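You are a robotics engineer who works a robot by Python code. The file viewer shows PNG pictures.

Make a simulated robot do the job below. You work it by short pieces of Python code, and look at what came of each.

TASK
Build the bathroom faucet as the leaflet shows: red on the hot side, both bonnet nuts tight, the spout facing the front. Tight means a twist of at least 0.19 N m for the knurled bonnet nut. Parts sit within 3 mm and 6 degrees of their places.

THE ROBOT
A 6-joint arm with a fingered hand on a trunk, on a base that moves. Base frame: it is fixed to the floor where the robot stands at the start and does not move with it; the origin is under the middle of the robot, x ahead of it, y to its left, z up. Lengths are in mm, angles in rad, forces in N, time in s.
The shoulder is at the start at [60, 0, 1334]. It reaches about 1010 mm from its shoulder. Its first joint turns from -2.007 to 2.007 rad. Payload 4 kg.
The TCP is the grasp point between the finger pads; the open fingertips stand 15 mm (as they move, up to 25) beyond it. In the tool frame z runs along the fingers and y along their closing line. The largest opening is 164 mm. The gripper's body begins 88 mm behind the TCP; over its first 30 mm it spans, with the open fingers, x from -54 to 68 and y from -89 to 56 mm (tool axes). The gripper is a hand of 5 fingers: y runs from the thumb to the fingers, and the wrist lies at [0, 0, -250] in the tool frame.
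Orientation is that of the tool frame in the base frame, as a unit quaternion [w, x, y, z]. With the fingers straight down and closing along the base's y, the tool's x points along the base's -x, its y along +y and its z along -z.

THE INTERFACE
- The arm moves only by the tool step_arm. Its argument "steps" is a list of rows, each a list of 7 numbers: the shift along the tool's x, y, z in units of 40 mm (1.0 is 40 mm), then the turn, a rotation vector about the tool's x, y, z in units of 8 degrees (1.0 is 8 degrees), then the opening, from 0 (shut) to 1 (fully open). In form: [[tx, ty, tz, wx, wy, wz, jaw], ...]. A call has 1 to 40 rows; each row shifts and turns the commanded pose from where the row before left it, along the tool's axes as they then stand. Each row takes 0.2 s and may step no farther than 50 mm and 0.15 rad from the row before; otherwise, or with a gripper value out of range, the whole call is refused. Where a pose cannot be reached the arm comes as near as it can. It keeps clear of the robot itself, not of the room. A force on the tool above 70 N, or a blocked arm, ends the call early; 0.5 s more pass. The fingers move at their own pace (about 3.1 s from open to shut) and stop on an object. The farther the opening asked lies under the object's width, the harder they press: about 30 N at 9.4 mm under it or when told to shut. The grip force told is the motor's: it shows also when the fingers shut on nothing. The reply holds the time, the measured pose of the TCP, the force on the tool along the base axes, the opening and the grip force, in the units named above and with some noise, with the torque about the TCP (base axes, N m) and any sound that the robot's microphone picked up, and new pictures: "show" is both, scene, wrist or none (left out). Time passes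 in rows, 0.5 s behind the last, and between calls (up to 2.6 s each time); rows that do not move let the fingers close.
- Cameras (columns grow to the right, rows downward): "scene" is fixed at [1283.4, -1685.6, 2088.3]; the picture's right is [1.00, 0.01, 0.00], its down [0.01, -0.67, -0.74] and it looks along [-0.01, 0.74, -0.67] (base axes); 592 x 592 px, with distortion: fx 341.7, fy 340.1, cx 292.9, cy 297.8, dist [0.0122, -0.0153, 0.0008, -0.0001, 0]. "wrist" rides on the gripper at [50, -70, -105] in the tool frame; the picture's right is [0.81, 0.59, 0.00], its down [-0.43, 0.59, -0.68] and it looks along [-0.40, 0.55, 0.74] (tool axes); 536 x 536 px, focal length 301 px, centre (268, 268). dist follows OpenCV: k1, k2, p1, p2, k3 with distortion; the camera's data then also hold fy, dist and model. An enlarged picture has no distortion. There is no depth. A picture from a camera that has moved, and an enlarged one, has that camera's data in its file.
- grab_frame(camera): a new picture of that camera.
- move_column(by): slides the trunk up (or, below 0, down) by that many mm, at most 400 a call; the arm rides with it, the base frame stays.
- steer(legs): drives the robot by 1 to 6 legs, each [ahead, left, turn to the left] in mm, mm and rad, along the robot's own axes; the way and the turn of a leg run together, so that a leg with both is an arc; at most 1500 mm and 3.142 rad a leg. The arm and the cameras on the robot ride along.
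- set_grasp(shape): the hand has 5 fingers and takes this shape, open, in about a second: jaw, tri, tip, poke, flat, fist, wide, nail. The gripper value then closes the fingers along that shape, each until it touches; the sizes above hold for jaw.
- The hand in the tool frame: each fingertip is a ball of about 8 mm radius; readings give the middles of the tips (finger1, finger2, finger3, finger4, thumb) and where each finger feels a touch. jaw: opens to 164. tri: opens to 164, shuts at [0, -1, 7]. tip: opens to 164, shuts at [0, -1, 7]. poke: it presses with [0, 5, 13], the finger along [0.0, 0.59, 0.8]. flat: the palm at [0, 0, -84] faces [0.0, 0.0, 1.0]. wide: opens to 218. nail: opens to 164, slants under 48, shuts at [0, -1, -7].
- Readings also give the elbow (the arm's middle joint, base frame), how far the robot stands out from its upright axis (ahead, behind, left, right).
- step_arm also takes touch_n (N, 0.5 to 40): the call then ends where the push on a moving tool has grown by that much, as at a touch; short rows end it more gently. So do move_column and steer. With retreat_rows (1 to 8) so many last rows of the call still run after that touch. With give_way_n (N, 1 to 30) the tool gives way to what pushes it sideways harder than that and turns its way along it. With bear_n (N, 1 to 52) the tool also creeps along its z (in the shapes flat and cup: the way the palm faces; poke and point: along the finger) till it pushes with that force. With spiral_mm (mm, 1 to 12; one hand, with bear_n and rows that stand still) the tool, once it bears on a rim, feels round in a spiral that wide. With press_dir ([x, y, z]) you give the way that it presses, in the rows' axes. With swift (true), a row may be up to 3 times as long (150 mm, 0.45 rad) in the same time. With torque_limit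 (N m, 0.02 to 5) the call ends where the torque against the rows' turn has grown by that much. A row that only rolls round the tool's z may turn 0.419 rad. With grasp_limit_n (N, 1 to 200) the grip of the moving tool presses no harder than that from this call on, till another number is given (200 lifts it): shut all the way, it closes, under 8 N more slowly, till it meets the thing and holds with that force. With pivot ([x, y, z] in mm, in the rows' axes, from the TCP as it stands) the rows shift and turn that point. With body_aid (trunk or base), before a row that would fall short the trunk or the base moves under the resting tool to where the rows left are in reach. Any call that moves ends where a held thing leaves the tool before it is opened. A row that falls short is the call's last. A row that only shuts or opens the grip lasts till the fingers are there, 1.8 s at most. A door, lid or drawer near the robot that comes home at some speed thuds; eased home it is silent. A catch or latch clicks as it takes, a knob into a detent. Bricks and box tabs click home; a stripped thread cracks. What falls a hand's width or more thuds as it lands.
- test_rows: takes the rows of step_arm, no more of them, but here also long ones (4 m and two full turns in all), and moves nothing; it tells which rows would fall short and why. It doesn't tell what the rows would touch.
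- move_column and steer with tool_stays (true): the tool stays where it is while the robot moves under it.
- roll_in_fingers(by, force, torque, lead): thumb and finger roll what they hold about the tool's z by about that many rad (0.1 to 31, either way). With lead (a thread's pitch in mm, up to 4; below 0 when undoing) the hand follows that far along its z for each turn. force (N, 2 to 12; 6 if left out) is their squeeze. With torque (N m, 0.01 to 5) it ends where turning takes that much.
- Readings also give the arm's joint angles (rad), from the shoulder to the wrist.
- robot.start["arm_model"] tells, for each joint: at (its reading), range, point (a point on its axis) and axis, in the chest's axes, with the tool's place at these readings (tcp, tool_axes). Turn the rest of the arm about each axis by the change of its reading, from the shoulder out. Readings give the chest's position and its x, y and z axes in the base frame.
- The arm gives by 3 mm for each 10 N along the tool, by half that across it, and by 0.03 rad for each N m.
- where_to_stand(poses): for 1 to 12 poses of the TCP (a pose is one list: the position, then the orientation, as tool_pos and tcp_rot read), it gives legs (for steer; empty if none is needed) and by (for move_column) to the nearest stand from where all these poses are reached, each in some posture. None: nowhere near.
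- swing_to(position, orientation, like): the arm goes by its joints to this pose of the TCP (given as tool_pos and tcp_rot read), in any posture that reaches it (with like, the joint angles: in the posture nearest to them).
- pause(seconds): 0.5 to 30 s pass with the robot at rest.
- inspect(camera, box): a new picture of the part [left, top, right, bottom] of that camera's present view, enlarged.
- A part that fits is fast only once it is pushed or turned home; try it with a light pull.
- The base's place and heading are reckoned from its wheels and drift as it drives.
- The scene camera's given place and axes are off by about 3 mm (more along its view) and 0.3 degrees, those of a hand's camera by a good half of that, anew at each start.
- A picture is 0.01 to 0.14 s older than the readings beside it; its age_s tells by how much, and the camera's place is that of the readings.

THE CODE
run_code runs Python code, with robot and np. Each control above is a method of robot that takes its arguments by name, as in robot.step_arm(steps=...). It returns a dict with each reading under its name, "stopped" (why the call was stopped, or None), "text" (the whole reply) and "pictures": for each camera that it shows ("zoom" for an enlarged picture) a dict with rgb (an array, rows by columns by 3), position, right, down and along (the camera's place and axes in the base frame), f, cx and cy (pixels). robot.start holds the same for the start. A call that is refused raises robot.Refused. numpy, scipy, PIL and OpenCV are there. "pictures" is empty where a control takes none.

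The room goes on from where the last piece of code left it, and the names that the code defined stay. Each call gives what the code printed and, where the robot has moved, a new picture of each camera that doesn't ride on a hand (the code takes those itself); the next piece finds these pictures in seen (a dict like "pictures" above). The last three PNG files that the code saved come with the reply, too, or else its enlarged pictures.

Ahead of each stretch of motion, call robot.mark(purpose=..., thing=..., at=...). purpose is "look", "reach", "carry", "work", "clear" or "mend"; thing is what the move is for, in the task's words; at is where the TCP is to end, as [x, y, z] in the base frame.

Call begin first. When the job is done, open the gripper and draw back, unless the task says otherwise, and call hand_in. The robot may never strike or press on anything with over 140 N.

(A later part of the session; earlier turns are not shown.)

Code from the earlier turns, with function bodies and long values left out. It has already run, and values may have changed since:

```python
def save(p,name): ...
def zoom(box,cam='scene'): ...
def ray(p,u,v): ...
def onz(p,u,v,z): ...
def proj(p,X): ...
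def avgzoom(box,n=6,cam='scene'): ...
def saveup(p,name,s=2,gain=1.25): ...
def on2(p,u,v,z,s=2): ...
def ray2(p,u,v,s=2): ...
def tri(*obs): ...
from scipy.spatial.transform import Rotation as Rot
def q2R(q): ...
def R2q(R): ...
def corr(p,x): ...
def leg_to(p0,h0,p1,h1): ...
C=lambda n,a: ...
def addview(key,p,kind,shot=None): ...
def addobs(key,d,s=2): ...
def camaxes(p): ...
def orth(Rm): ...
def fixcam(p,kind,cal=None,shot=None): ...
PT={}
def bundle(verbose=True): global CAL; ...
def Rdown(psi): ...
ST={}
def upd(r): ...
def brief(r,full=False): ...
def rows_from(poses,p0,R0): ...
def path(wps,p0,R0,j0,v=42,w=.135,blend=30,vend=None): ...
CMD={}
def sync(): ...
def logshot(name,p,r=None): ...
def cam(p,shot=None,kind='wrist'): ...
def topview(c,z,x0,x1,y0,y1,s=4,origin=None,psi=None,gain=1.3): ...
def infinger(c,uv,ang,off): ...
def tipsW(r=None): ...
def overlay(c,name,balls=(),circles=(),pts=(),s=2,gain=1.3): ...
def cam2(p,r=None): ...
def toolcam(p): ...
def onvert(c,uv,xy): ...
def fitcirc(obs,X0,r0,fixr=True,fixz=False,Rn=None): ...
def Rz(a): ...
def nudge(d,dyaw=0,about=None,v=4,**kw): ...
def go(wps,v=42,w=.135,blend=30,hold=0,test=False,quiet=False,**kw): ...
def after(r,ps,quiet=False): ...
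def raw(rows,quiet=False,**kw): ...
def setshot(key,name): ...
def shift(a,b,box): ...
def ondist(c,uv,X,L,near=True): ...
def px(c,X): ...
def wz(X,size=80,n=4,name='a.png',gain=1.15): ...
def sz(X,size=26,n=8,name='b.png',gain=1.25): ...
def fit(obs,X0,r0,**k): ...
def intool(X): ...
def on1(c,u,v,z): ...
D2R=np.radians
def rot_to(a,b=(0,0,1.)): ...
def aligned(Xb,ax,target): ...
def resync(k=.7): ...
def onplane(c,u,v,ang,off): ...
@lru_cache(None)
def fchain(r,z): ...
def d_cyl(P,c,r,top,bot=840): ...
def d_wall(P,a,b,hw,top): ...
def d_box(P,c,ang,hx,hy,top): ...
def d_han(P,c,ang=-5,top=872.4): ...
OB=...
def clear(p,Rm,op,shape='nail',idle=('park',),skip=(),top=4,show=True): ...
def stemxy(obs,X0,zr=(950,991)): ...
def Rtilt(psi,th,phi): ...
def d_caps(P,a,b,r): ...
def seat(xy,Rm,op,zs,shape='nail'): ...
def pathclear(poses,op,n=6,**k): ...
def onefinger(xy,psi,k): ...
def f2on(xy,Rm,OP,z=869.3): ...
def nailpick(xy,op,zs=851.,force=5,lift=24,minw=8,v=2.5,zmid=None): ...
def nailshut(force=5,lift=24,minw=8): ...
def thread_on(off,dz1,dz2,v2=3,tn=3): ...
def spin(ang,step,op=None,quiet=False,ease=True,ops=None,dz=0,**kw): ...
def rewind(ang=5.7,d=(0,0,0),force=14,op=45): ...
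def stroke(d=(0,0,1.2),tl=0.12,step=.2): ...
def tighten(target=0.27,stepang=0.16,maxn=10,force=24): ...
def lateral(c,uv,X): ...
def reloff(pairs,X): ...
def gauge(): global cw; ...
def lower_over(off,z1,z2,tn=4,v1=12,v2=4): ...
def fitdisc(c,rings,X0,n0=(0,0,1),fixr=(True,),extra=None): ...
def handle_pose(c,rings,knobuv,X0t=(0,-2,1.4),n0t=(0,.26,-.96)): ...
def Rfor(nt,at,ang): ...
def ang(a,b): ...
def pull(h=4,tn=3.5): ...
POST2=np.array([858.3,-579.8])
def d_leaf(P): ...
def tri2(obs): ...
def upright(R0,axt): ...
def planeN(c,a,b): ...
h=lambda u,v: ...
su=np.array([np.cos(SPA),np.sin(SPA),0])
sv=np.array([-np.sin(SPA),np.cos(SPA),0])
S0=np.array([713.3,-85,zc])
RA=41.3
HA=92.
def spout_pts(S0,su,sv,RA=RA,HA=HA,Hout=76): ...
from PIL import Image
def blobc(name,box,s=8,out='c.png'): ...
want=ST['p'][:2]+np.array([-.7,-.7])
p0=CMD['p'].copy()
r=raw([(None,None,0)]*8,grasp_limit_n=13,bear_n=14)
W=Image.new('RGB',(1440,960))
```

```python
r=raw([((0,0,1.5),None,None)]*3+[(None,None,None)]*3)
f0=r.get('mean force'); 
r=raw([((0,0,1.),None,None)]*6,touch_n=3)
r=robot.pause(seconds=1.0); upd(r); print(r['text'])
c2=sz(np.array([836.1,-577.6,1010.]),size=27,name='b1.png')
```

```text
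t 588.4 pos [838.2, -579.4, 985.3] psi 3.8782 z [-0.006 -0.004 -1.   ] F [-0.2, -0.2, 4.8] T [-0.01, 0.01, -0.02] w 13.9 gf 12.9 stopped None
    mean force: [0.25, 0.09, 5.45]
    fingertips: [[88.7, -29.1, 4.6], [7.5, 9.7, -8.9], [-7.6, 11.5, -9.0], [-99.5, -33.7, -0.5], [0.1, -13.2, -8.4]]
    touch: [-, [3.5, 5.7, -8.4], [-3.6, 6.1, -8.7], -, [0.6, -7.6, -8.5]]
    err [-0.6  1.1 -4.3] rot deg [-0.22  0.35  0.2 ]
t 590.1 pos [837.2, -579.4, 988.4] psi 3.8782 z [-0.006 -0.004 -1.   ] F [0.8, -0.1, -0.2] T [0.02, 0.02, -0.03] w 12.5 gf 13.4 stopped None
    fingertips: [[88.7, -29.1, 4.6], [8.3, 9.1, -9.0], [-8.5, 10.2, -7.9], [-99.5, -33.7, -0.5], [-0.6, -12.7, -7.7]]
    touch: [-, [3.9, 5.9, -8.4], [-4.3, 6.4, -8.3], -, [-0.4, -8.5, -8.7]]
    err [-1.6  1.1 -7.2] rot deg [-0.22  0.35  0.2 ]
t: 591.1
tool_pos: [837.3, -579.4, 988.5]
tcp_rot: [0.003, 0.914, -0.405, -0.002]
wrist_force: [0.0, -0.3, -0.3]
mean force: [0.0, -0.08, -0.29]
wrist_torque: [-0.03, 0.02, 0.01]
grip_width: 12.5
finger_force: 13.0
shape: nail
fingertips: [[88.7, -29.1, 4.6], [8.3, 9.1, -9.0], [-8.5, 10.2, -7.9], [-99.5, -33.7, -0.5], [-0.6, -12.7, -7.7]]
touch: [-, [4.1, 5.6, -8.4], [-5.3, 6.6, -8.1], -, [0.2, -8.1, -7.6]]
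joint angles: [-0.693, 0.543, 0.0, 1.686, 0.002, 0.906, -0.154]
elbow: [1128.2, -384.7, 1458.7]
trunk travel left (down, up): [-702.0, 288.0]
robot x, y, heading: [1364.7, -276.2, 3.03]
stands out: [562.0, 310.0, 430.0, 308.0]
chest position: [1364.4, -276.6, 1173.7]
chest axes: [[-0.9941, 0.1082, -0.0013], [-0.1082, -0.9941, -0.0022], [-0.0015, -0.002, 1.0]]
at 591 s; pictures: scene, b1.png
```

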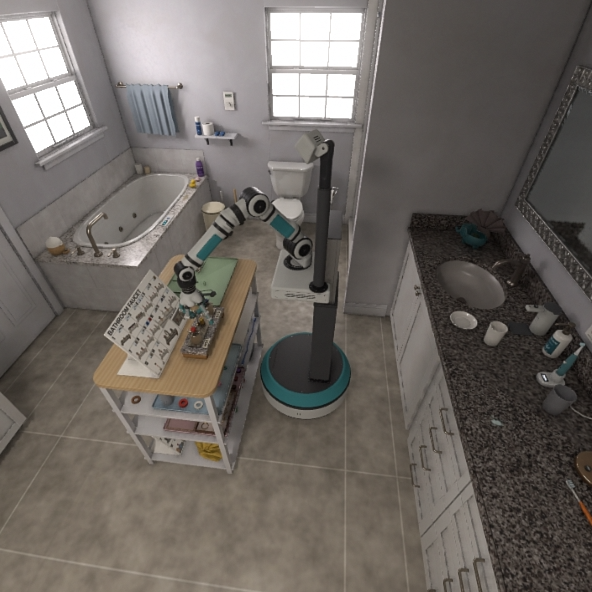

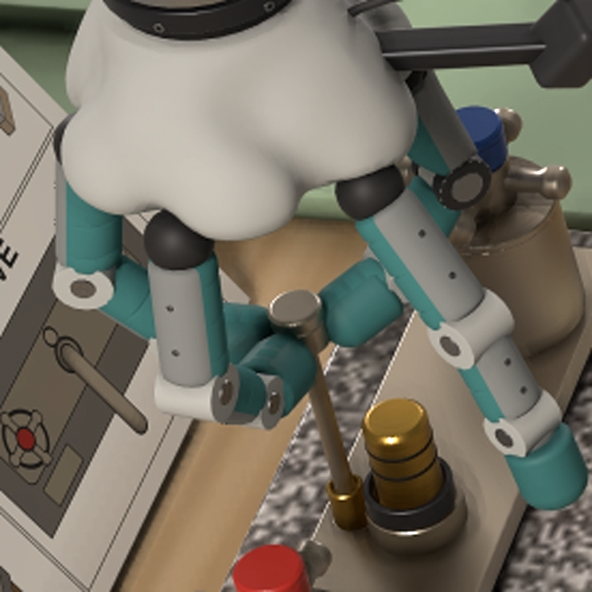

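```python
print({k:np.round(v,1) for k,v in PT.items() if 'rod' in k})
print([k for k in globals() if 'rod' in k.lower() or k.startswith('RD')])
c1=wz(np.array([836.1,-577.6,960.]),size=200,name='a.png')
```

```text
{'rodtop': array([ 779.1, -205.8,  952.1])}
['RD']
at 591 s; pictures: a.png
```

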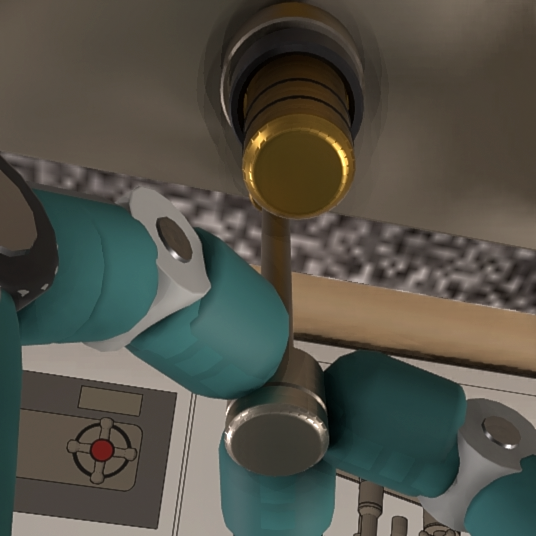

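```python
sync()
r=raw([((0,0,-1.2),None,None)]*13,touch_n=17)
print(r['text'])
c2=sz(np.array([836.1,-577.6,1010.]),size=27,name='b1.png')
```

```text
t 594.2 pos [837.3, -580.1, 974.0] psi 3.8782 z [-0.006 -0.004 -1.   ] F [0.7, 0.4, 0.9] T [-0.01, -0.04, -0.01] w 8.8 gf 12.7 stopped None
    fingertips: [[88.7, -29.1, 4.6], [6.3, 7.7, -10.5], [-5.5, 7.0, -10.4], [-99.5, -33.7, -0.5], [0.4, -7.6, -11.4]]
    touch: [-, [1.6, 3.1, -8.9], [-1.1, 3.3, -9.7], -, [0.1, -3.2, -8.5]]
    err [ 0.  -0.7  1.1] rot deg [0. 0. 0.]
t: 594.2
tool_pos: [837.3, -580.1, 974.0]
tcp_rot: [0.003, 0.914, -0.405, -0.002]
wrist_force: [0.7, 0.4, 0.9]
wrist_torque: [-0.01, -0.04, -0.01]
grip_width: 8.8
finger_force: 12.7
shape: nail
fingertips: [[88.7, -29.1, 4.6], [6.3, 7.7, -10.5], [-5.5, 7.0, -10.4], [-99.5, -33.7, -0.5], [0.4, -7.6, -11.4]]
touch: [-, [1.6, 3.1, -8.9], [-1.1, 3.3, -9.7], -, [0.1, -3.2, -8.5]]
joint angles: [-0.693, 0.565, 0.0, 1.691, 0.002, 0.878, -0.154]
elbow: [1120.2, -390.1, 1450.2]
joints allow a turn about the tool's z of: [3.142, -2.793]
trunk travel left (down, up): [-702.0, 288.0]
robot x, y, heading: [1364.7, -276.2, 3.03]
stands out: [560.0, 310.0, 428.0, 308.0]
chest position: [1364.5, -276.6, 1173.7]
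chest axes: [[-0.9941, 0.1082, -0.0012], [-0.1082, -0.9941, -0.0021], [-0.0014, -0.002, 1.0]]
at 594 s; pictures: scene, b1.png
```

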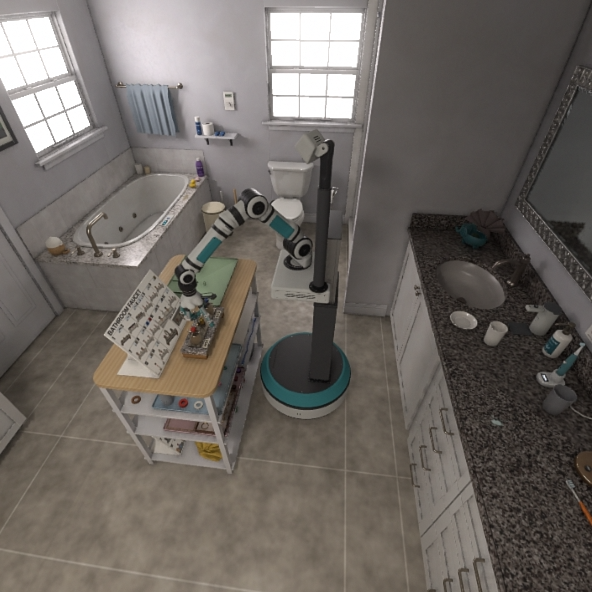

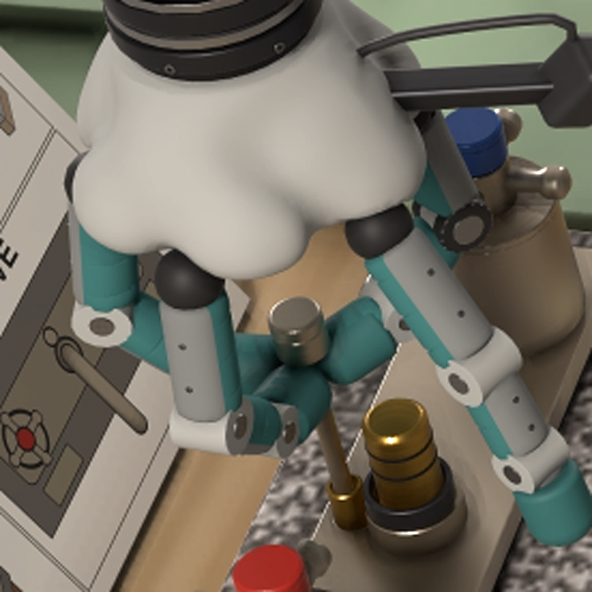

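```python
sync()
r=raw([((0,0,1.5),None,None)]*5+[(None,None,None)]*3,touch_n=3.5)
c2=sz(np.array([836.1,-577.6,1010.]),size=27,name='b1.png')
```

```text
t 595.9 pos [836.6, -579.7, 981.2] psi 3.8782 z [-0.006 -0.004 -1.   ] F [0.7, 0.3, 0.8] T [0.0, -0.02, -0.03] w 7.0 gf 12.9 stopped None
    mean force: [-0.06, -0.05, -0.19]
    fingertips: [[88.7, -29.1, 4.6], [5.4, 8.1, -8.8], [-5.5, 7.0, -10.4], [-99.5, -33.7, -0.5], [0.4, -8.1, -9.8]]
    touch: [-, [2.7, 3.3, -8.5], [-2.5, 3.4, -9.9], -, [-0.1, -2.1, -7.9]]
    err [-0.7  0.4 -0.3] rot deg [0. 0. 0.]
at 596 s; pictures: scene, b1.png
```

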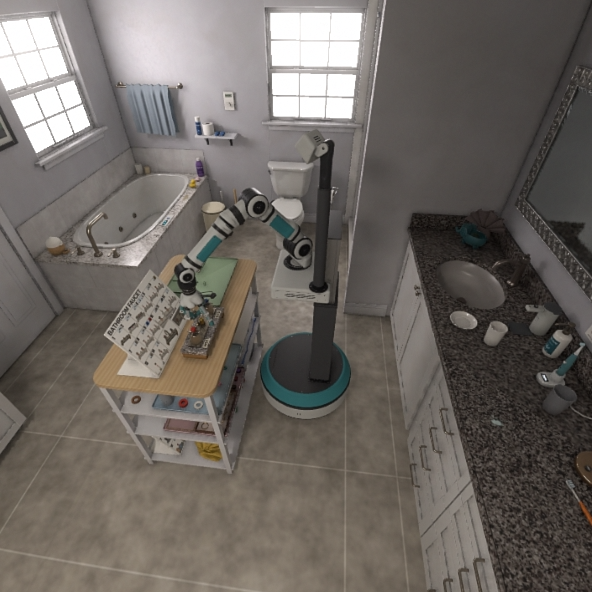

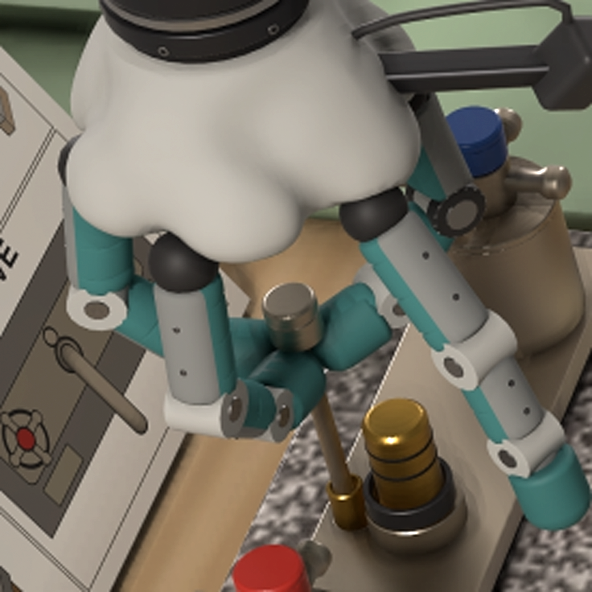

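```python
r=raw([((0,0,-1.7),None,None)]*5,touch_n=3)
robot.mark(purpose='clear',thing='knob',at=[836.5,-579,1040])
r=raw([(None,None,14),(None,None,24),(None,None,34),(None,None,36)])
c2=sz(np.array([836.1,-577.6,1010.]),size=27,name='b1.png')
c1=wz(np.array([846.1,-577.6,965.]),size=260,name='a.png')
```

```text
t 597.7 pos [837.9, -580.0, 974.5] psi 3.8782 z [-0.006 -0.004 -1.   ] F [0.1, 0.9, 1.2] T [0.01, -0.01, 0.02] w 5.8 gf 12.4 stopped stopped in row 5: the force on the tool changed by as much as was asked; the commanded pose now lies on the row's line, as far along as the tool got
    fingertips: [[88.7, -29.1, 4.6], [5.9, 6.7, -7.6], [-6.1, 7.5, -9.4], [-99.5, -33.7, -0.5], [0.4, -8.1, -9.8]]
    touch: [-, [2.3, 3.9, -7.3], [-2.5, 3.0, -7.5], -, [0.1, -2.6, -7.9]]
    stopped in row 5: the force on the tool changed by as much as was asked; the commanded pose now lies on the row's line, as far along as the tool got
    err [0.6 0.1 0. ] rot deg [0. 0. 0.]
t 600.4 pos [837.9, -580.0, 974.0] psi 3.8782 z [-0.006 -0.004 -1.   ] F [-0.1, -0.4, 0.4] T [-0.01, -0.02, 0.04] w 35.1 gf 0.0 stopped None
    mean force: [-0.08, -0.08, 0.46]
    fingertips: [[114.1, -36.0, -10.6], [15.2, 19.9, -6.7], [-14.4, 21.6, -8.5], [-105.7, -35.0, -4.9], [-0.2, -25.8, -8.4]]
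    err [ 0.6  0.1 -0.5] rot deg [0. 0. 0.]
at 600 s; pictures: scene, b1.png, a.png
```

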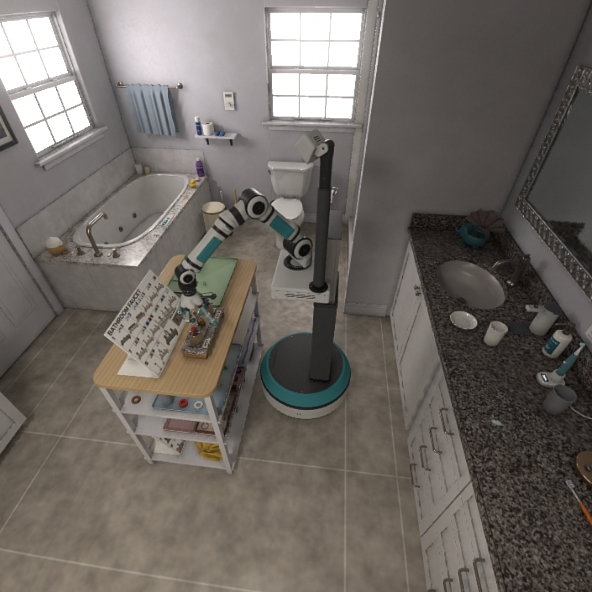

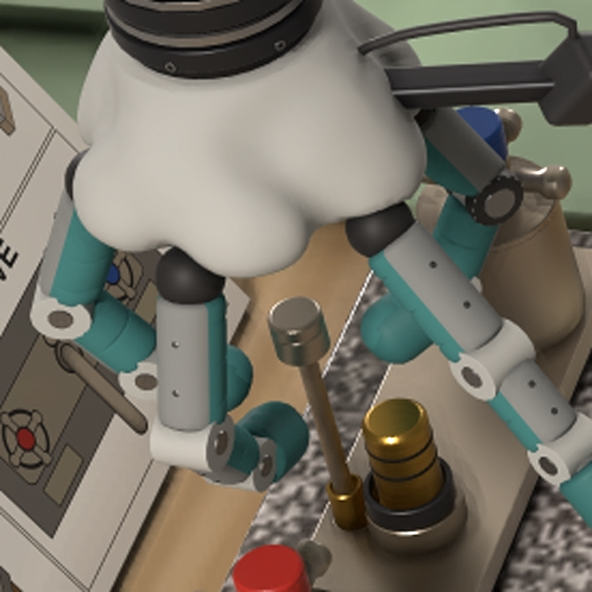

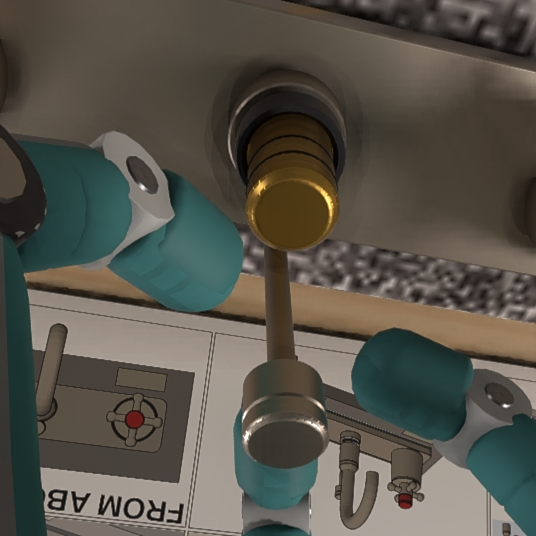

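```python
cs=sz(np.array([848,-579,965.]),size=27,name='b.png',n=10)
cw=c1
def up(name,box,s,out): 
    im=Image.open(name).crop(box); im.resize((im.width*s,im.height*s),Image.BICUBIC).save(out)
up('a.png',(210,50,370,490),3,'c.png')
cp=sz(np.array([690,-20,871.]),size=30,name='d.png',n=10)
```

```text
at 600 s; pictures: b.png, c.png, d.png
```

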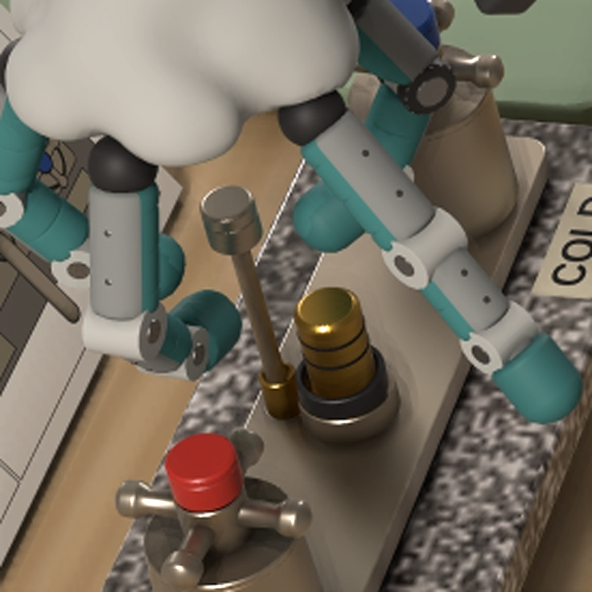

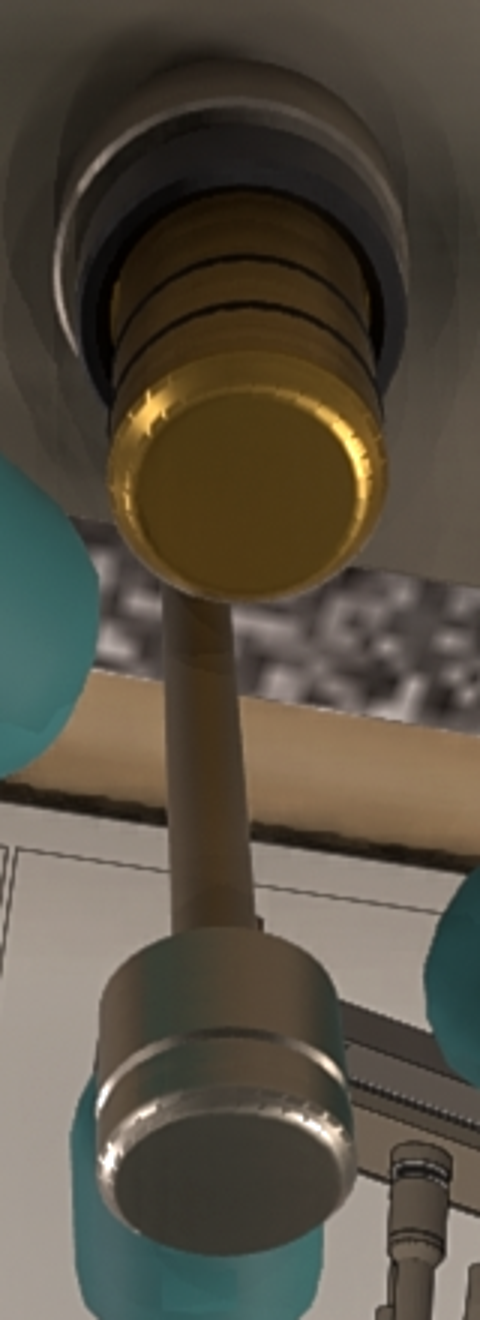

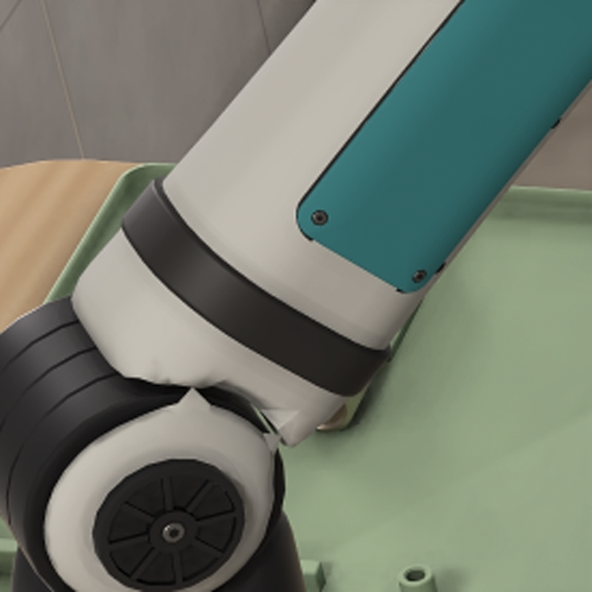

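```python
Xp=tri2([(cw,(210+248/3,50+492/3)),(cs,(327,307))]); print('post top',Xp)
Xk=tri2([(cw,(210+228/3,50+1182/3)),(cs,(227,204))]); print('knob top',Xk)
def rad(c,X,px): return px/2*np.dot(X-np.array(c['position']),c['along'])/c['f']
print(cw.keys())
print('post r',rad(cw,Xp[0],280/3),'knob r',rad(cw,Xk[0],260/3))
print('scene: post',rad(cs,Xp[0],68),'ring',rad(cs,Xp[0]-[0,0,35],102),'knob',rad(cs,Xk[0],54))
print('dist',np.linalg.norm((Xp[0]-Xk[0])[:2]))
print(S0,su,sv)
print(robot.start['arm_model'])
```

```text
post top (array([ 858.523, -581.498,  963.065]), [array([-0.2,  0.9]), array([0.5, 0.3])])
knob top (array([ 836.596, -582.035, 1006.421]), [array([-0.5,  1. ]), array([0.5, 0.5])])
dict_keys(['position', 'right', 'down', 'along', 'f', 'cx', 'cy', 'age_s', 'rgb'])
post r 9.707228814543559 knob r 7.839538611754614
scene: post 10.28615861111541 ring 15.65505884643194 knob 8.019613632963674
dist 21.934067314589807
[713.3 -85.  870.8] [0.094 0.996 0.   ] [-0.996  0.094  0.   ]
{'at': [1.20183, 0.29531, 0.0, 2.08043, -0.00017, 0.76585, -2.77246], 'range': [[-1.95477, 1.95477], [-0.31416, 2.70526], [0.0, 0.0], [0.03491, 2.56563], [-2.86234, 2.86234], [-1.41372, 1.41372], [-3.00197, 3.00197]], 'point': [[59.7, 0.8, -99.7], [59.7, 0.8, 0.3], [70.8, -27.8, 101.6], [110.1, -129.5, 326.6], [152.6, -239.4, 260.4], [221.4, -417.2, 62.4], [221.4, -417.2, -7.6]], 'axis': [[0.0002, -0.0006, -1.0], [0.9327, 0.3607, 0.0], [0.0, 0.0, 0.0], [0.9327, 0.3607, 0.0], [0.2502, -0.647, -0.7203], [0.9326, 0.3608, -0.0001], [0.0001, -0.0007, -1.0]], 'slides': [False, False, False, False, False, False, False], 'tcp': [221.4, -417.4, -187.6], 'tool_axes': [[-1.0, 0.0, -0.0001], [0.0, 1.0, -0.0007], [0.0001, -0.0007, -1.0]]}
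at 600 s; pictures: none, as the robot has not moved
```

```python
from scipy.optimize import least_squares
AM=robot.start['arm_model']; q0=np.array(AM['at']); AP=np.array(AM['point']); AX=np.array(AM['axis']); QR=np.array(AM['range'])
def fk(q,chest=None,full=False):
    rr=ST['r']; cp=np.array(rr['chest position']) if chest is None else chest; CA=np.array(rr['chest axes']).T
    Rm=np.eye(3); t=np.zeros(3); pts=[]
    for i in range(7):
        pts.append(Rm@AP[i]+t)
        if i==2: continue
        Ri=Rot.from_rotvec(AX[i]/np.linalg.norm(AX[i])*(q[i]-q0[i])).as_matrix()
        t=Rm@(AP[i]-Ri@AP[i])+t; Rm=Rm@Ri
    p=cp+CA@(Rm@np.array(AM['tcp'])+t); Rr=CA@Rm@np.array(AM['tool_axes']).T
    if full: return p,Rr,[cp+CA@x for x in pts]
    return p,Rr
qn=np.array(ST['r']['joint angles']); p_,R_=fk(qn); print(p_,ST['p'],np.degrees(Rot.from_matrix(R_@ST['R'].T).magnitude()))
IDX=[0,1,3,4,5,6]
def ik(p,Rm,qi,zc):
    ch=np.array(ST['r']['chest position']); ch[2]=zc
    def f(x):
        q=np.zeros(7); q[IDX]=x; a,b=fk(q,ch); return np.r_[a-p,200*Rot.from_matrix(b@Rm.T).as_rotvec()]
    s=least_squares(f,np.array(qi)[IDX]); q=np.zeros(7); q[IDX]=s.x; return q,np.abs(s.fun).max()
def Rfit(yaw):
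    b=np.array([np.cos(D2R(yaw)),np.sin(D2R(yaw)),0]); a=np.array([0,0,1.]); n=np.cross(a,b); return np.array([a,-b,-n]).T
for yaw in (-5.85,-15,-30):
  Rf=Rfit(yaw); pf=np.r_[POST2,933+113]-41*Rf[:,1]-7*Rf[:,2]
  for zc in (1334,1174,1074,1000,930):
    for qi in ([-.2,.3,0,2.1,-1.5,1.3,0],[-.2,.3,0,2.1,1.5,1.3,0]):
        q,e=ik(pf,Rf,qi,zc); q=(q+np.pi)%(2*np.pi)-np.pi
        print(yaw,zc,q.round(2),round(e,2))
```

```text
[ 838.051 -580.201  973.802] [ 837.9 -580.   974. ] 0.1876504898083422
-5.85 1334 [-0.26  1.13  0.    1.99  1.82  1.57 -1.55] 0.0
-5.85 1334 [-0.26  1.13  0.    1.99  1.82  1.57 -1.55] 0.0
-5.85 1174 [-0.26  0.66  0.    2.23  1.82  1.51 -1.33] 0.0
-5.85 1174 [-0.26  0.66  0.    2.23  1.82  1.51 -1.33] 0.0
-5.85 1074 [-0.26  0.37  0.    2.29  1.8   1.46 -1.11] 0.0
-5.85 1074 [-0.26  0.37  0.    2.29  1.8   1.46 -1.11] 0.0
-5.85 1000 [-0.26  0.18  0.    2.29  1.77  1.42 -0.92] 0.0
-5.85 1000 [-0.26  0.18  0.    2.29  1.77  1.42 -0.92] 0.0
-5.85 930 [-0.26  0.04  0.    2.24  1.74  1.38 -0.73] 0.0
-5.85 930 [-0.26  0.04  0.    2.24  1.74  1.38 -0.73] 0.0
-15 1334 [-0.32  1.12  0.    2.08  2.04  1.6  -1.63] 0.0
-15 1334 [-0.32  1.12  0.    2.08  2.04  1.6  -1.63] 0.0
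-15 1174 [-0.32  0.63  0.    2.34  2.03  1.49 -1.41] 0.0
-15 1174 [-0.32  0.63  0.    2.34  2.03  1.49 -1.41] 0.0
-15 1074 [-0.31  2.77  0.   -1.99  1.23  1.25  0.85] 0.0
-15 1074 [-0.31  0.31  0.    2.4   2.    1.39 -1.19] 0.0
-15 1000 [-0.31  0.1   0.    2.4   1.96  1.3  -0.98] 0.0
-15 1000 [-0.31  0.1   0.    2.4   1.96  1.3  -0.98] 0.0
-15 930 [-0.31 -0.06  0.    2.35  1.89  1.23 -0.78] 0.0
-15 930 [-0.31 -0.06  0.    2.35  1.89  1.23 -0.78] 0.0
-30 1334 [-0.47  1.12  0.    2.19  2.45  1.71 -1.68] 0.0
-30 1334 [-0.47  1.12  0.    2.19  2.45  1.71 -1.68] 0.0
-30 1174 [-0.47  0.59  0.    2.47  2.45  1.51 -1.52] 0.0
-30 1174 [-0.47  0.59  0.    2.47  2.45  1.51 -1.52] 0.0
-30 1074 [-0.47  0.23  0.    2.54  2.42  1.29 -1.33] 0.0
-30 1074 [-0.47  0.23  0.    2.54  2.42  1.29 -1.33] 0.0
-30 1000 [-0.47 -0.01  0.    2.53  2.35  1.11 -1.15] 0.0
-30 1000 [-0.47 -0.01  0.    2.53  2.35  1.11 -1.15] 0.0
-30 930 [-0.47 -0.19  0.    2.48  2.25  0.95 -0.95] 0.0
-30 930 [-0.47 -0.19  0.    2.48  2.25  0.95 -0.95] 0.0
at 600 s; pictures: none, as the robot has not moved
```

```python
print(RA,HA); print(np.round(fchain(57,7),1),np.round(fchain(70,7),1))
def cl(P,RA=41.3,HA=93.,Ho=77.5):
    # distance to centre line, in (b,s); and outward normal
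    b,s=P
    if s>=HA: v=np.array([b-RA,s-HA]); n=np.linalg.norm(v); return n-RA,v/n
    if b<RA: return -b,np.array([-1.,0])
    return b-2*RA,np.array([1.,0])
from scipy.optimize import fsolve
for gam in (-16,-12,-8,-4,0,4,8):
  for sc in (108,113,118,123):
    dirs=[np.array([np.cos(D2R(a+gam)),np.sin(D2R(a+gam))]) for a in (0,144,216)]
    def f(x): return [cl(np.array([x[0],sc])+x[1]*d)[0]-17.3 for d in (dirs[0],dirs[2])]
    bc,R_=fsolve(f,[41,58]); c_=np.array([bc,sc])
    Ru=fsolve(lambda r:cl(c_+r[0]*dirs[1])[0]-17.3,[50])[0]
    pts=[c_+R_*dirs[0],c_+Ru*dirs[1],c_+R_*dirs[2]]
    an=[np.degrees(np.arccos(cl(p)[1]@d)).round(0) for p,d in zip(pts,dirs)]
    print(gam,sc,'bc',bc.round(1),'R',R_.round(1),'Rup',Ru.round(1),'s of th/up/low',[p[1].round(0) for p in pts],an)
```

```text
41.3 92.0
@lru_cache(None)
[[ 46.  -89. ]
 [ 70.5 -47.7]
 [ 67.6 -12.8]
 [ 57.    7. ]] [[ 46.  -89. ]
 [ 73.4 -49.6]
 [ 76.1 -14.7]
 [ 70.    7. ]]
-16 108 bc 40.6 R 61.7 Rup 45.7 s of th/up/low [np.float64(91.0), np.float64(144.0), np.float64(87.0)] [np.float64(16.0), np.float64(9.0), np.float64(20.0)]
-16 113 bc 40.6 R 61.6 Rup 41.2 s of th/up/low [np.float64(96.0), np.float64(145.0), np.float64(92.0)] [np.float64(19.0), np.float64(12.0), np.float64(20.0)]
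-16 118 bc 40.4 R 61.3 Rup 36.5 s of th/up/low [np.float64(101.0), np.float64(147.0), np.float64(97.0)] [np.float64(24.0), np.float64(15.0), np.float64(24.0)]
-16 123 bc 40.3 R 60.5 Rup 31.6 s of th/up/low [np.float64(106.0), np.float64(148.0), np.float64(102.0)] [np.float64(29.0), np.float64(18.0), np.float64(29.0)]
-12 108 bc 39.3 R 61.9 Rup 45.5 s of th/up/low [np.float64(95.0), np.float64(142.0), np.float64(83.0)] [np.float64(14.0), np.float64(8.0), np.float64(24.0)]
-12 113 bc 39.1 R 61.7 Rup 41.1 s of th/up/low [np.float64(100.0), np.float64(144.0), np.float64(88.0)] [np.float64(19.0), np.float64(12.0), np.float64(24.0)]
-12 118 bc 38.7 R 61.3 Rup 36.4 s of th/up/low [np.float64(105.0), np.float64(145.0), np.float64(93.0)] [np.float64(24.0), np.float64(15.0), np.float64(24.0)]
-12 123 bc 38.1 R 60.4 Rup 31.4 s of th/up/low [np.float64(110.0), np.float64(146.0), np.float64(98.0)] [np.float64(29.0), np.float64(18.0), np.float64(29.0)]
-8 108 bc 37.8 R 62.4 Rup 45.1 s of th/up/low [np.float64(99.0), np.float64(139.0), np.float64(79.0)] [np.float64(14.0), np.float64(8.0), np.float64(28.0)]
-8 113 bc 37.4 R 62.0 Rup 40.7 s of th/up/low [np.float64(104.0), np.float64(141.0), np.float64(84.0)] [np.float64(19.0), np.float64(12.0), np.float64(28.0)]
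-8 118 bc 36.8 R 61.3 Rup 36.1 s of th/up/low [np.float64(109.0), np.float64(143.0), np.float64(89.0)] [np.float64(24.0), np.float64(15.0), np.float64(28.0)]
-8 123 bc 36.0 R 60.4 Rup 31.2 s of th/up/low [np.float64(115.0), np.float64(145.0), np.float64(95.0)] [np.float64(30.0), np.float64(18.0), np.float64(30.0)]
-4 108 bc 36.1 R 63.0 Rup 44.4 s of th/up/low [np.float64(104.0), np.float64(137.0), np.float64(75.0)] [np.float64(14.0), np.float64(8.0), np.float64(32.0)]
-4 113 bc 35.6 R 62.3 Rup 40.2 s of th/up/low [np.float64(109.0), np.float64(139.0), np.float64(80.0)] [np.float64(19.0), np.float64(11.0), np.float64(32.0)]
-4 118 bc 34.8 R 61.5 Rup 35.6 s of th/up/low [np.float64(114.0), np.float64(141.0), np.float64(85.0)] [np.float64(25.0), np.float64(15.0), np.float64(32.0)]
-4 123 bc 33.8 R 60.3 Rup 30.7 s of th/up/low [np.float64(119.0), np.float64(143.0), np.float64(91.0)] [np.float64(30.0), np.float64(18.0), np.float64(32.0)]
0 108 bc 34.2 R 63.7 Rup 43.5 s of th/up/low [np.float64(108.0), np.float64(134.0), np.float64(71.0)] [np.float64(15.0), np.float64(8.0), np.float64(36.0)]
0 113 bc 33.5 R 62.8 Rup 39.4 s of th/up/low [np.float64(113.0), np.float64(136.0), np.float64(76.0)] [np.float64(20.0), np.float64(11.0), np.float64(36.0)]
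0 118 bc 32.6 R 61.7 Rup 34.9 s of th/up/low [np.float64(118.0), np.float64(139.0), np.float64(82.0)] [np.float64(25.0), np.float64(15.0), np.float64(36.0)]
0 123 bc 31.4 R 60.2 Rup 30.0 s of th/up/low [np.float64(123.0), np.float64(141.0), np.float64(88.0)] [np.float64(31.0), np.float64(18.0), np.float64(36.0)]
4 108 bc 32.2 R 64.6 Rup 42.4 s of th/up/low [np.float64(113.0), np.float64(130.0), np.float64(67.0)] [np.float64(15.0), np.float64(8.0), np.float64(40.0)]
4 113 bc 31.3 R 63.4 Rup 38.3 s of th/up/low [np.float64(117.0), np.float64(133.0), np.float64(72.0)] [np.float64(21.0), np.float64(11.0), np.float64(40.0)]
4 118 bc 30.2 R 62.0 Rup 33.9 s of th/up/low [np.float64(122.0), np.float64(136.0), np.float64(78.0)] [np.float64(26.0), np.float64(15.0), np.float64(40.0)]
4 123 bc 28.8 R 60.2 Rup 29.0 s of th/up/low [np.float64(127.0), np.float64(138.0), np.float64(84.0)] [np.float64(32.0), np.float64(19.0), np.float64(40.0)]
8 108 bc 29.8 R 65.5 Rup 40.9 s of th/up/low [np.float64(117.0), np.float64(127.0), np.float64(62.0)] [np.float64(16.0), np.float64(8.0), np.float64(44.0)]
8 113 bc 28.8 R 64.1 Rup 37.0 s of th/up/low [np.float64(122.0), np.float64(130.0), np.float64(68.0)] [np.float64(22.0), np.float64(12.0), np.float64(44.0)]
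8 118 bc 27.5 R 62.3 Rup 32.6 s of th/up/low [np.float64(127.0), np.float64(133.0), np.float64(75.0)] [np.float64(27.0), np.float64(15.0), np.float64(44.0)]
8 123 bc 26.0 R 60.2 Rup 27.7 s of th/up/low [np.float64(131.0), np.float64(136.0), np.float64(81.0)] [np.float64(33.0), np.float64(19.0), np.float64(44.0)]
at 600 s; pictures: none, as the robot has not moved
```

```python
KB=np.array([836.8,-580.5])
OB['knob']=lambda P:np.minimum(d_cyl(P,KB,3.2,1000),np.maximum(d_cyl(P,KB,9.,1005.),987-P[:,2]))
OB['post']=lambda P:np.minimum(d_cyl(P,POST2,10,962),d_cyl(P,POST2,16,933))
def hand3(Rs,idle=('park','creep')):
    out=[]
    def add(ang,r,z,name):
        P=fchain(round(float(r),1),z); e=np.array([np.sin(D2R(ang)),np.cos(D2R(ang)),0])
        for i,rad in enumerate((10.5,9.5,8.3)):
            for t in np.linspace(0,1,9):
                q=P[i]+(P[i+1]-P[i])*t; out.append((e*q[0]+[0,0,q[1]],rad if not(i==2 and t>.7) else 8,name+'-'+'pmd'[i]))
    for (a,n),r_ in zip(((180,'th'),(36,'f2'),(-36,'f3')),Rs): add(a,r_,7,n)
    for a,n in ((108,'f1'),(-108,'f4')):
        if 'park' in idle: add(a,118,-11,n); add(a,114,-7,n)
        if 'creep' in idle: add(a,94,5,n+'c'); add(a,105,0,n+'c')
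    for zz in (-96,-110,-123):
      for rr in (0,24,44):
        for a in np.arange(0,360,12): out.append((np.array([rr*np.cos(D2R(a)),rr*np.sin(D2R(a)),zz]),12,'palm'))
    for t in np.linspace(0,1,6): out.append((np.array([25,-35,-150.])*(1-t)+t*np.array([54,-76,-118.]),16,'cam'))
    for zz in (-150,-180,-210,-250): out.append((np.array([0,0,zz]),42 if zz>-200 else 55,'wrist'))
    return np.array([o[0] for o in out]),np.array([o[1] for o in out]),[o[2] for o in out]
def clear3(p,Rm,Rs,idle=('park','creep'),skip=(),top=4):
    Q,rad,nm=hand3(Rs,idle); P=np.array(p)+Q@Rm.T; res_=[]
    for k,f_ in OB.items():
        if k in skip: continue
        d=f_(P)-rad; i=d.argmin(); res_.append((round(float(d[i]),1),k,nm[i]))
    res_.sort(); return res_[:top]
def graspT(gam,sc,tilt=0):
    """tool pose in the spout frame (axes a,b,n)"""
    dirs=[np.array([np.cos(D2R(a+gam)),np.sin(D2R(a+gam))]) for a in (0,144,216)]
    bc,R_=fsolve(lambda x:[cl(np.array([x[0],sc])+x[1]*d)[0]-17.3 for d in (dirs[0],dirs[2])],[41,58]); c_=np.array([bc,sc])
    Ru=fsolve(lambda r:cl(c_+r[0]*dirs[1])[0]-17.3,[50])[0]
    y=-np.array([dirs[0][1],dirs[0][0],0]); z=np.array([0,0,-1.]); Rm=np.array([np.cross(y,z),y,z]).T
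    Rm=Rot.from_rotvec([0,-D2R(tilt),0]).as_matrix()@Rm
    return np.array([sc,bc,0])-7*Rm[:,2],Rm,(R_,Ru,R_)
def SPfit(yaw=-5.85,z=933.,xy=POST2):
    b=np.array([np.cos(D2R(yaw)),np.sin(D2R(yaw)),0]); a=np.array([0,0,1.]); return np.r_[xy,z],np.array([a,b,np.cross(a,b)]).T
SPtray=(np.array([714,-87,870.8]),np.array([su,sv,np.cross(su,sv)]).T)
for gam,sc in ((-16,108),(-16,113),(-12,110),(-12,115),(-8,113),(-8,118),(-4,118),(0,120)):
    pg,Rg,Rs=graspT(gam,sc)
    o,A=SPfit(); print(gam,sc,'fit',clear3(o+A@pg,A@Rg,Rs,idle=('creep',),skip=('spout',),top=3),'open',clear3(o+A@pg,A@Rg,(68,68,68),skip=('spout',),top=3))
    o,A=SPtray; print('       pick',clear3(o+A@pg,A@Rg,(68,68,68),idle=('park',),top=3))
```

```text
-16 108 fit [(1.1, 'cold', 'palm'), (5.5, 'knob', 'f3-d'), (18.6, 'plate', 'f4c-d')] open [(1.1, 'cold', 'palm'), (3.9, 'knob', 'f3-d'), (10.5, 'plate', 'f4-d')]
       pick [(-0.5, 'rim+y', 'f2-d'), (5.2, 'spout', 'th-d'), (6.2, 'pad', 'th-d')]
-16 113 fit [(5.1, 'cold', 'palm'), (10.5, 'knob', 'f3-d'), (22.3, 'post', 'f4c-d')] open [(5.1, 'cold', 'palm'), (8.8, 'knob', 'f3-d'), (13.0, 'plate', 'f4-d')]
       pick [(2.3, 'rim+y', 'f2-d'), (5.2, 'spout', 'th-d'), (6.2, 'pad', 'th-d')]
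-12 110 fit [(1.6, 'cold', 'palm'), (3.3, 'knob', 'f3-d'), (24.3, 'plate', 'f4c-d')] open [(1.4, 'knob', 'f3-d'), (1.6, 'cold', 'palm'), (14.6, 'deck', 'f4-d')]
       pick [(-0.7, 'rim+y', 'f2-d'), (5.0, 'spout', 'th-d'), (6.0, 'pad', 'th-d')]
-12 115 fit [(6.1, 'cold', 'palm'), (8.3, 'knob', 'f3-d'), (28.0, 'plate', 'f4c-d')] open [(6.1, 'cold', 'palm'), (6.2, 'knob', 'f3-d'), (19.6, 'deck', 'f4-d')]
       pick [(1.6, 'rim+y', 'f2-d'), (5.1, 'spout', 'th-d'), (5.8, 'pad', 'th-d')]
-8 113 fit [(2.1, 'knob', 'f3-d'), (3.0, 'cold', 'palm'), (31.0, 'plate', 'f4c-d')] open [(-0.0, 'knob', 'f3-d'), (3.0, 'cold', 'palm'), (18.7, 'deck', 'f4-d')]
       pick [(-0.8, 'rim+y', 'f2-d'), (4.8, 'spout', 'th-d'), (5.4, 'pad', 'th-d')]
-8 118 fit [(7.3, 'knob', 'f3-d'), (7.4, 'cold', 'palm'), (34.3, 'plate', 'f4c-d')] open [(4.8, 'knob', 'f3-d'), (7.4, 'cold', 'palm'), (23.7, 'deck', 'f4-d')]
       pick [(1.4, 'rim+y', 'f2-d'), (5.0, 'pad', 'th-d'), (5.1, 'spout', 'th-d')]
-4 118 fit [(3.4, 'knob', 'f3-d'), (6.2, 'cold', 'palm'), (38.4, 'deck', 'f4c-d')] open [(0.7, 'knob', 'f3-d'), (6.2, 'cold', 'palm'), (26.1, 'deck', 'f4-d')]
       pick [(-0.4, 'rim+y', 'f2-d'), (4.1, 'pad', 'th-d'), (4.9, 'spout', 'th-d')]
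0 120 fit [(1.9, 'knob', 'f3-d'), (6.8, 'cold', 'palm'), (42.7, 'post', 'f4c-d')] open [(-1.3, 'knob', 'f3-d'), (6.8, 'cold', 'palm'), (31.5, 'deck', 'f4-d')]
       pick [(-0.8, 'rim+y', 'f2-d'), (3.1, 'pad', 'th-d'), (5.0, 'spout', 'th-d')]
at 600 s; pictures: none, as the robot has not moved
```

```python
pg,Rg,Rs=graspT(-16,116,3); o,A=SPtray; PP=o+A@pg; RP=A@Rg
print(PP,RP.round(3),Rs, np.degrees(np.arctan2(RP[1,1],RP[0,1])))
Q,rad_,nm=hand3(Rs); print([ (PP+RP@Q[i]).round(1) for i in (26,53,80)])
hov=PP-RP[:,2]*62
poses=[(CMD['p'],CMD['R']),(np.array([837.5,-580,1040.]),CMD['R']),(np.array([825,-430,1055.]),Rdown(D2R(170))),(np.array([745,-140,1010.]),Rdown(D2R(65))),(hov,RP)]
print(pathclear(poses,36,n=14,idle=('park',)))
go([(p,Rm,36) for p,Rm in poses[1:]],v=38,w=.145,blend=22,test=True)
```

```text
[684.565  31.932 877.79 ] [[-0.184  0.983  0.005]
 [ 0.982  0.184  0.052]
 [ 0.05   0.014 -0.999]] (np.float64(61.470636959440455), np.float64(38.39856377752807), np.float64(61.470636959440455)) 10.579192707420145
[array([624.2,  21. , 869.9]), array([711. ,  60.2, 872.4]), array([740.2,   5.9, 869.7])]
[(8.4, 'knob', 'f3-d', 0.0), (35.7, 'knob', 'f2-d', 0.08), (50.6, 'leaf', 'f1-d', 0.54), (59.3, 'spout', 'f3-d', 1.0)]
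29 rows every row is in reach
fingertips at the last pose, as now bent (base frame): [[629.0, 133.0, 957.0], [703.0, 47.0, 948.0], [709.0, 18.0, 948.0], [670.0, -82.0, 939.0], [660.0, 24.0, 948.0]]
at 600 s; pictures: scene
```

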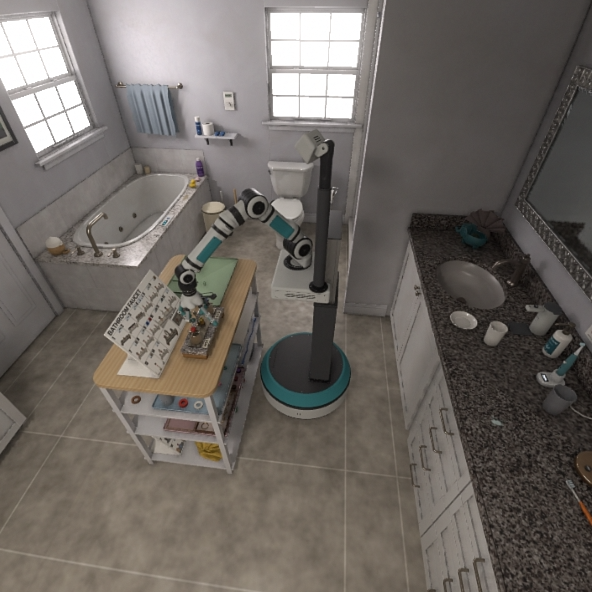

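```python
robot.mark(purpose='reach',thing='spout',at=[float(x) for x in PP.round(1)])
r=go([(p,Rm,op) for (p,Rm),op in zip(poses[1:],(36,60,130,164))],v=38,w=.145,blend=22)
r=upd(robot.set_grasp(shape='tri')); CMD['j']=1; brief(r)
pw=robot.grab_frame(camera='wrist')['pictures']['wrist']
c1=wz(np.array([682,0,871.]),size=330,name='a.png')
c2=sz(np.array([682,-10,875.]),size=34,name='b.png')
```

```text
t 607.2 pos [685.1, 29.4, 941.7] psi 0.1825 z [ 0.007  0.052 -0.999] F [0.4, 0.2, 0.5] T [0.0, 0.01, 0.01] w 163.9 gf 0.0 stopped None
    fingertips: [[114.1, -36.0, -10.6], [52.4, 72.6, 7.7], [-53.3, 72.6, 7.0], [-105.7, -35.0, -4.9], [0.1, -90.4, 7.1]]
    err [0.8 0.7 2. ] rot deg [-0.02 -0.09 -0.13]
t 608.1 pos [685.1, 29.4, 941.7] psi 0.1825 z [ 0.007  0.052 -0.999] F [-0.1, 0.5, 0.3] T [-0.01, 0.02, 0.01] w 164.0 gf 0.1 stopped None
    fingertips: [[114.1, -36.0, -10.6], [52.4, 72.6, 7.7], [-53.3, 72.6, 7.0], [-105.7, -35.0, -4.9], [0.1, -90.4, 7.1]]
at 608 s; pictures: scene, a.png, b.png
```

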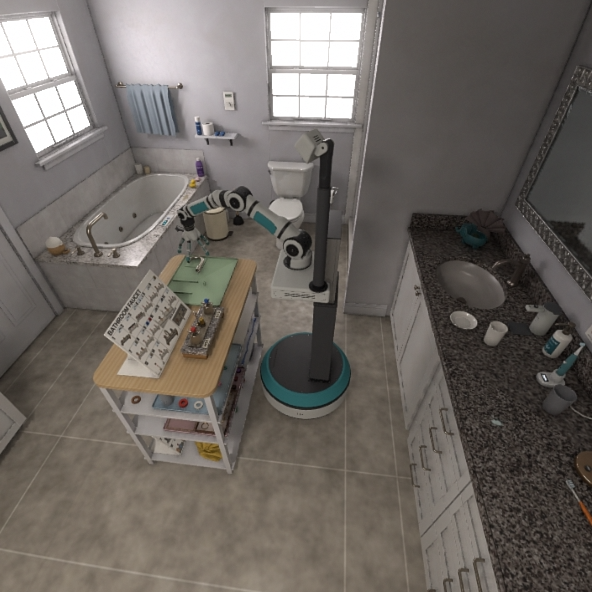

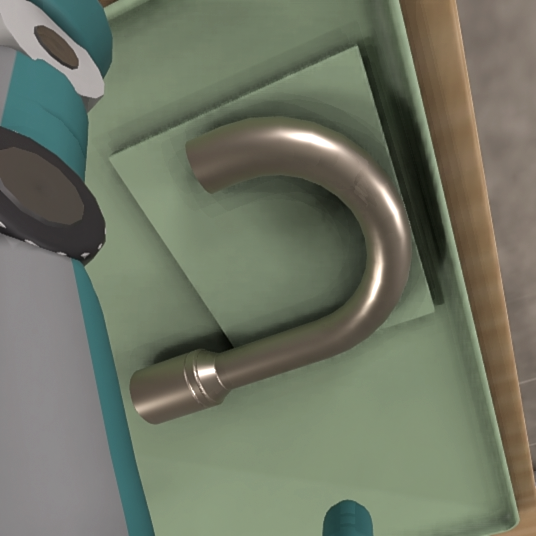

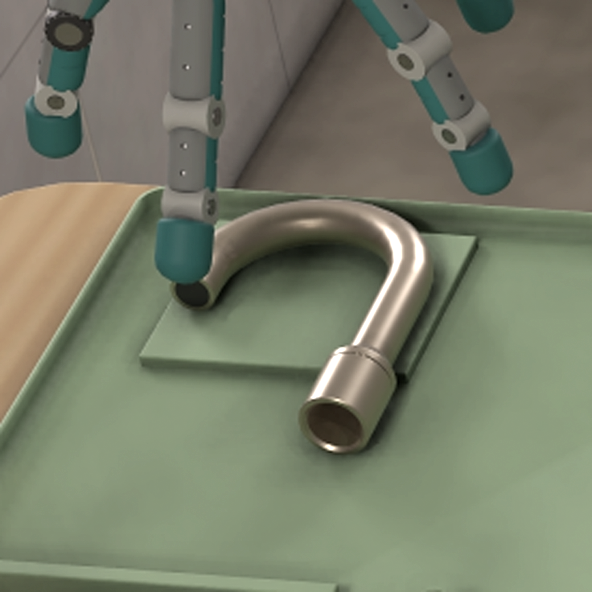

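```python
import cv2
def contour(name,roi=None,thr=2):
    im=np.array(Image.open(name).convert('RGB')).astype(float); d=cv2.GaussianBlur(im[...,0]-im[...,1],(0,0),.7)
    return im,d
imA,dA=contour('a.png'); imB,dB=contour('b.png')
print(dA[250,360:420:3].round(0)); print(dA[385,120:140].round(0)); print(dB[300,360:440:3].round(0))
def getc(d,seed,thr):
    m=(d>thr).astype(np.uint8); m=cv2.morphologyEx(m,cv2.MORPH_OPEN,np.ones((3,3),np.uint8))
    n,lab=cv2.connectedComponents(m); m=(lab==lab[seed[1],seed[0]]).astype(np.uint8)
    big=cv2.resize(d,None,fx=4,fy=4,interpolation=cv2.INTER_LINEAR); mb=cv2.dilate(cv2.resize(m,None,fx=4,fy=4,interpolation=cv2.INTER_NEAREST),np.ones((9,9),np.uint8))
    cs,_=cv2.findContours(((big>thr)&(mb>0)).astype(np.uint8),cv2.RETR_EXTERNAL,cv2.CHAIN_APPROX_NONE); c_=max(cs,key=len)[:,0,:].astype(float)
    return (c_+.5)/4-.5
CA_=getc(dA,(300,140),-2)[::24]; CB_=getc(dB,(390,320),-2)[::24]
def draw(name,sets,out,s=2):
    im=cv2.resize(np.array(Image.open(name).convert('RGB')),None,fx=s,fy=s,interpolation=cv2.INTER_CUBIC)
    for pts,col in sets:
        for u,v in pts: cv2.circle(im,(int(round((u+.5)*s-.5)),int(round((v+.5)*s-.5))),2,col,-1)
    Image.fromarray(im).save(out)
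draw('a.png',[(CA_,(255,0,0))],'c.png'); draw('b.png',[(CB_,(255,0,0))],'d.png')
```

```text
[-6. -6. -4. -1.  5. 13. 16. 15. 10.  8.  8.  9. 10. 12. 13. 11.  8. -0. -9. -8.]
[-17. -13. -12. -12. -12. -11. -11. -10.  -8.  -4.   1.   4.   5.   6.   6.   6.   7.   7.   8.   7.]
[-13. -13. -12. -12.  -4.  11.   0.  11.  16.  15.  15.  17.  17.  19.  19.  15.  11.   7.   4.   0.  -2.  -5.  -7.  -5.  -5.  -8.  -9.]
at 608 s; pictures: c.png, d.png
```

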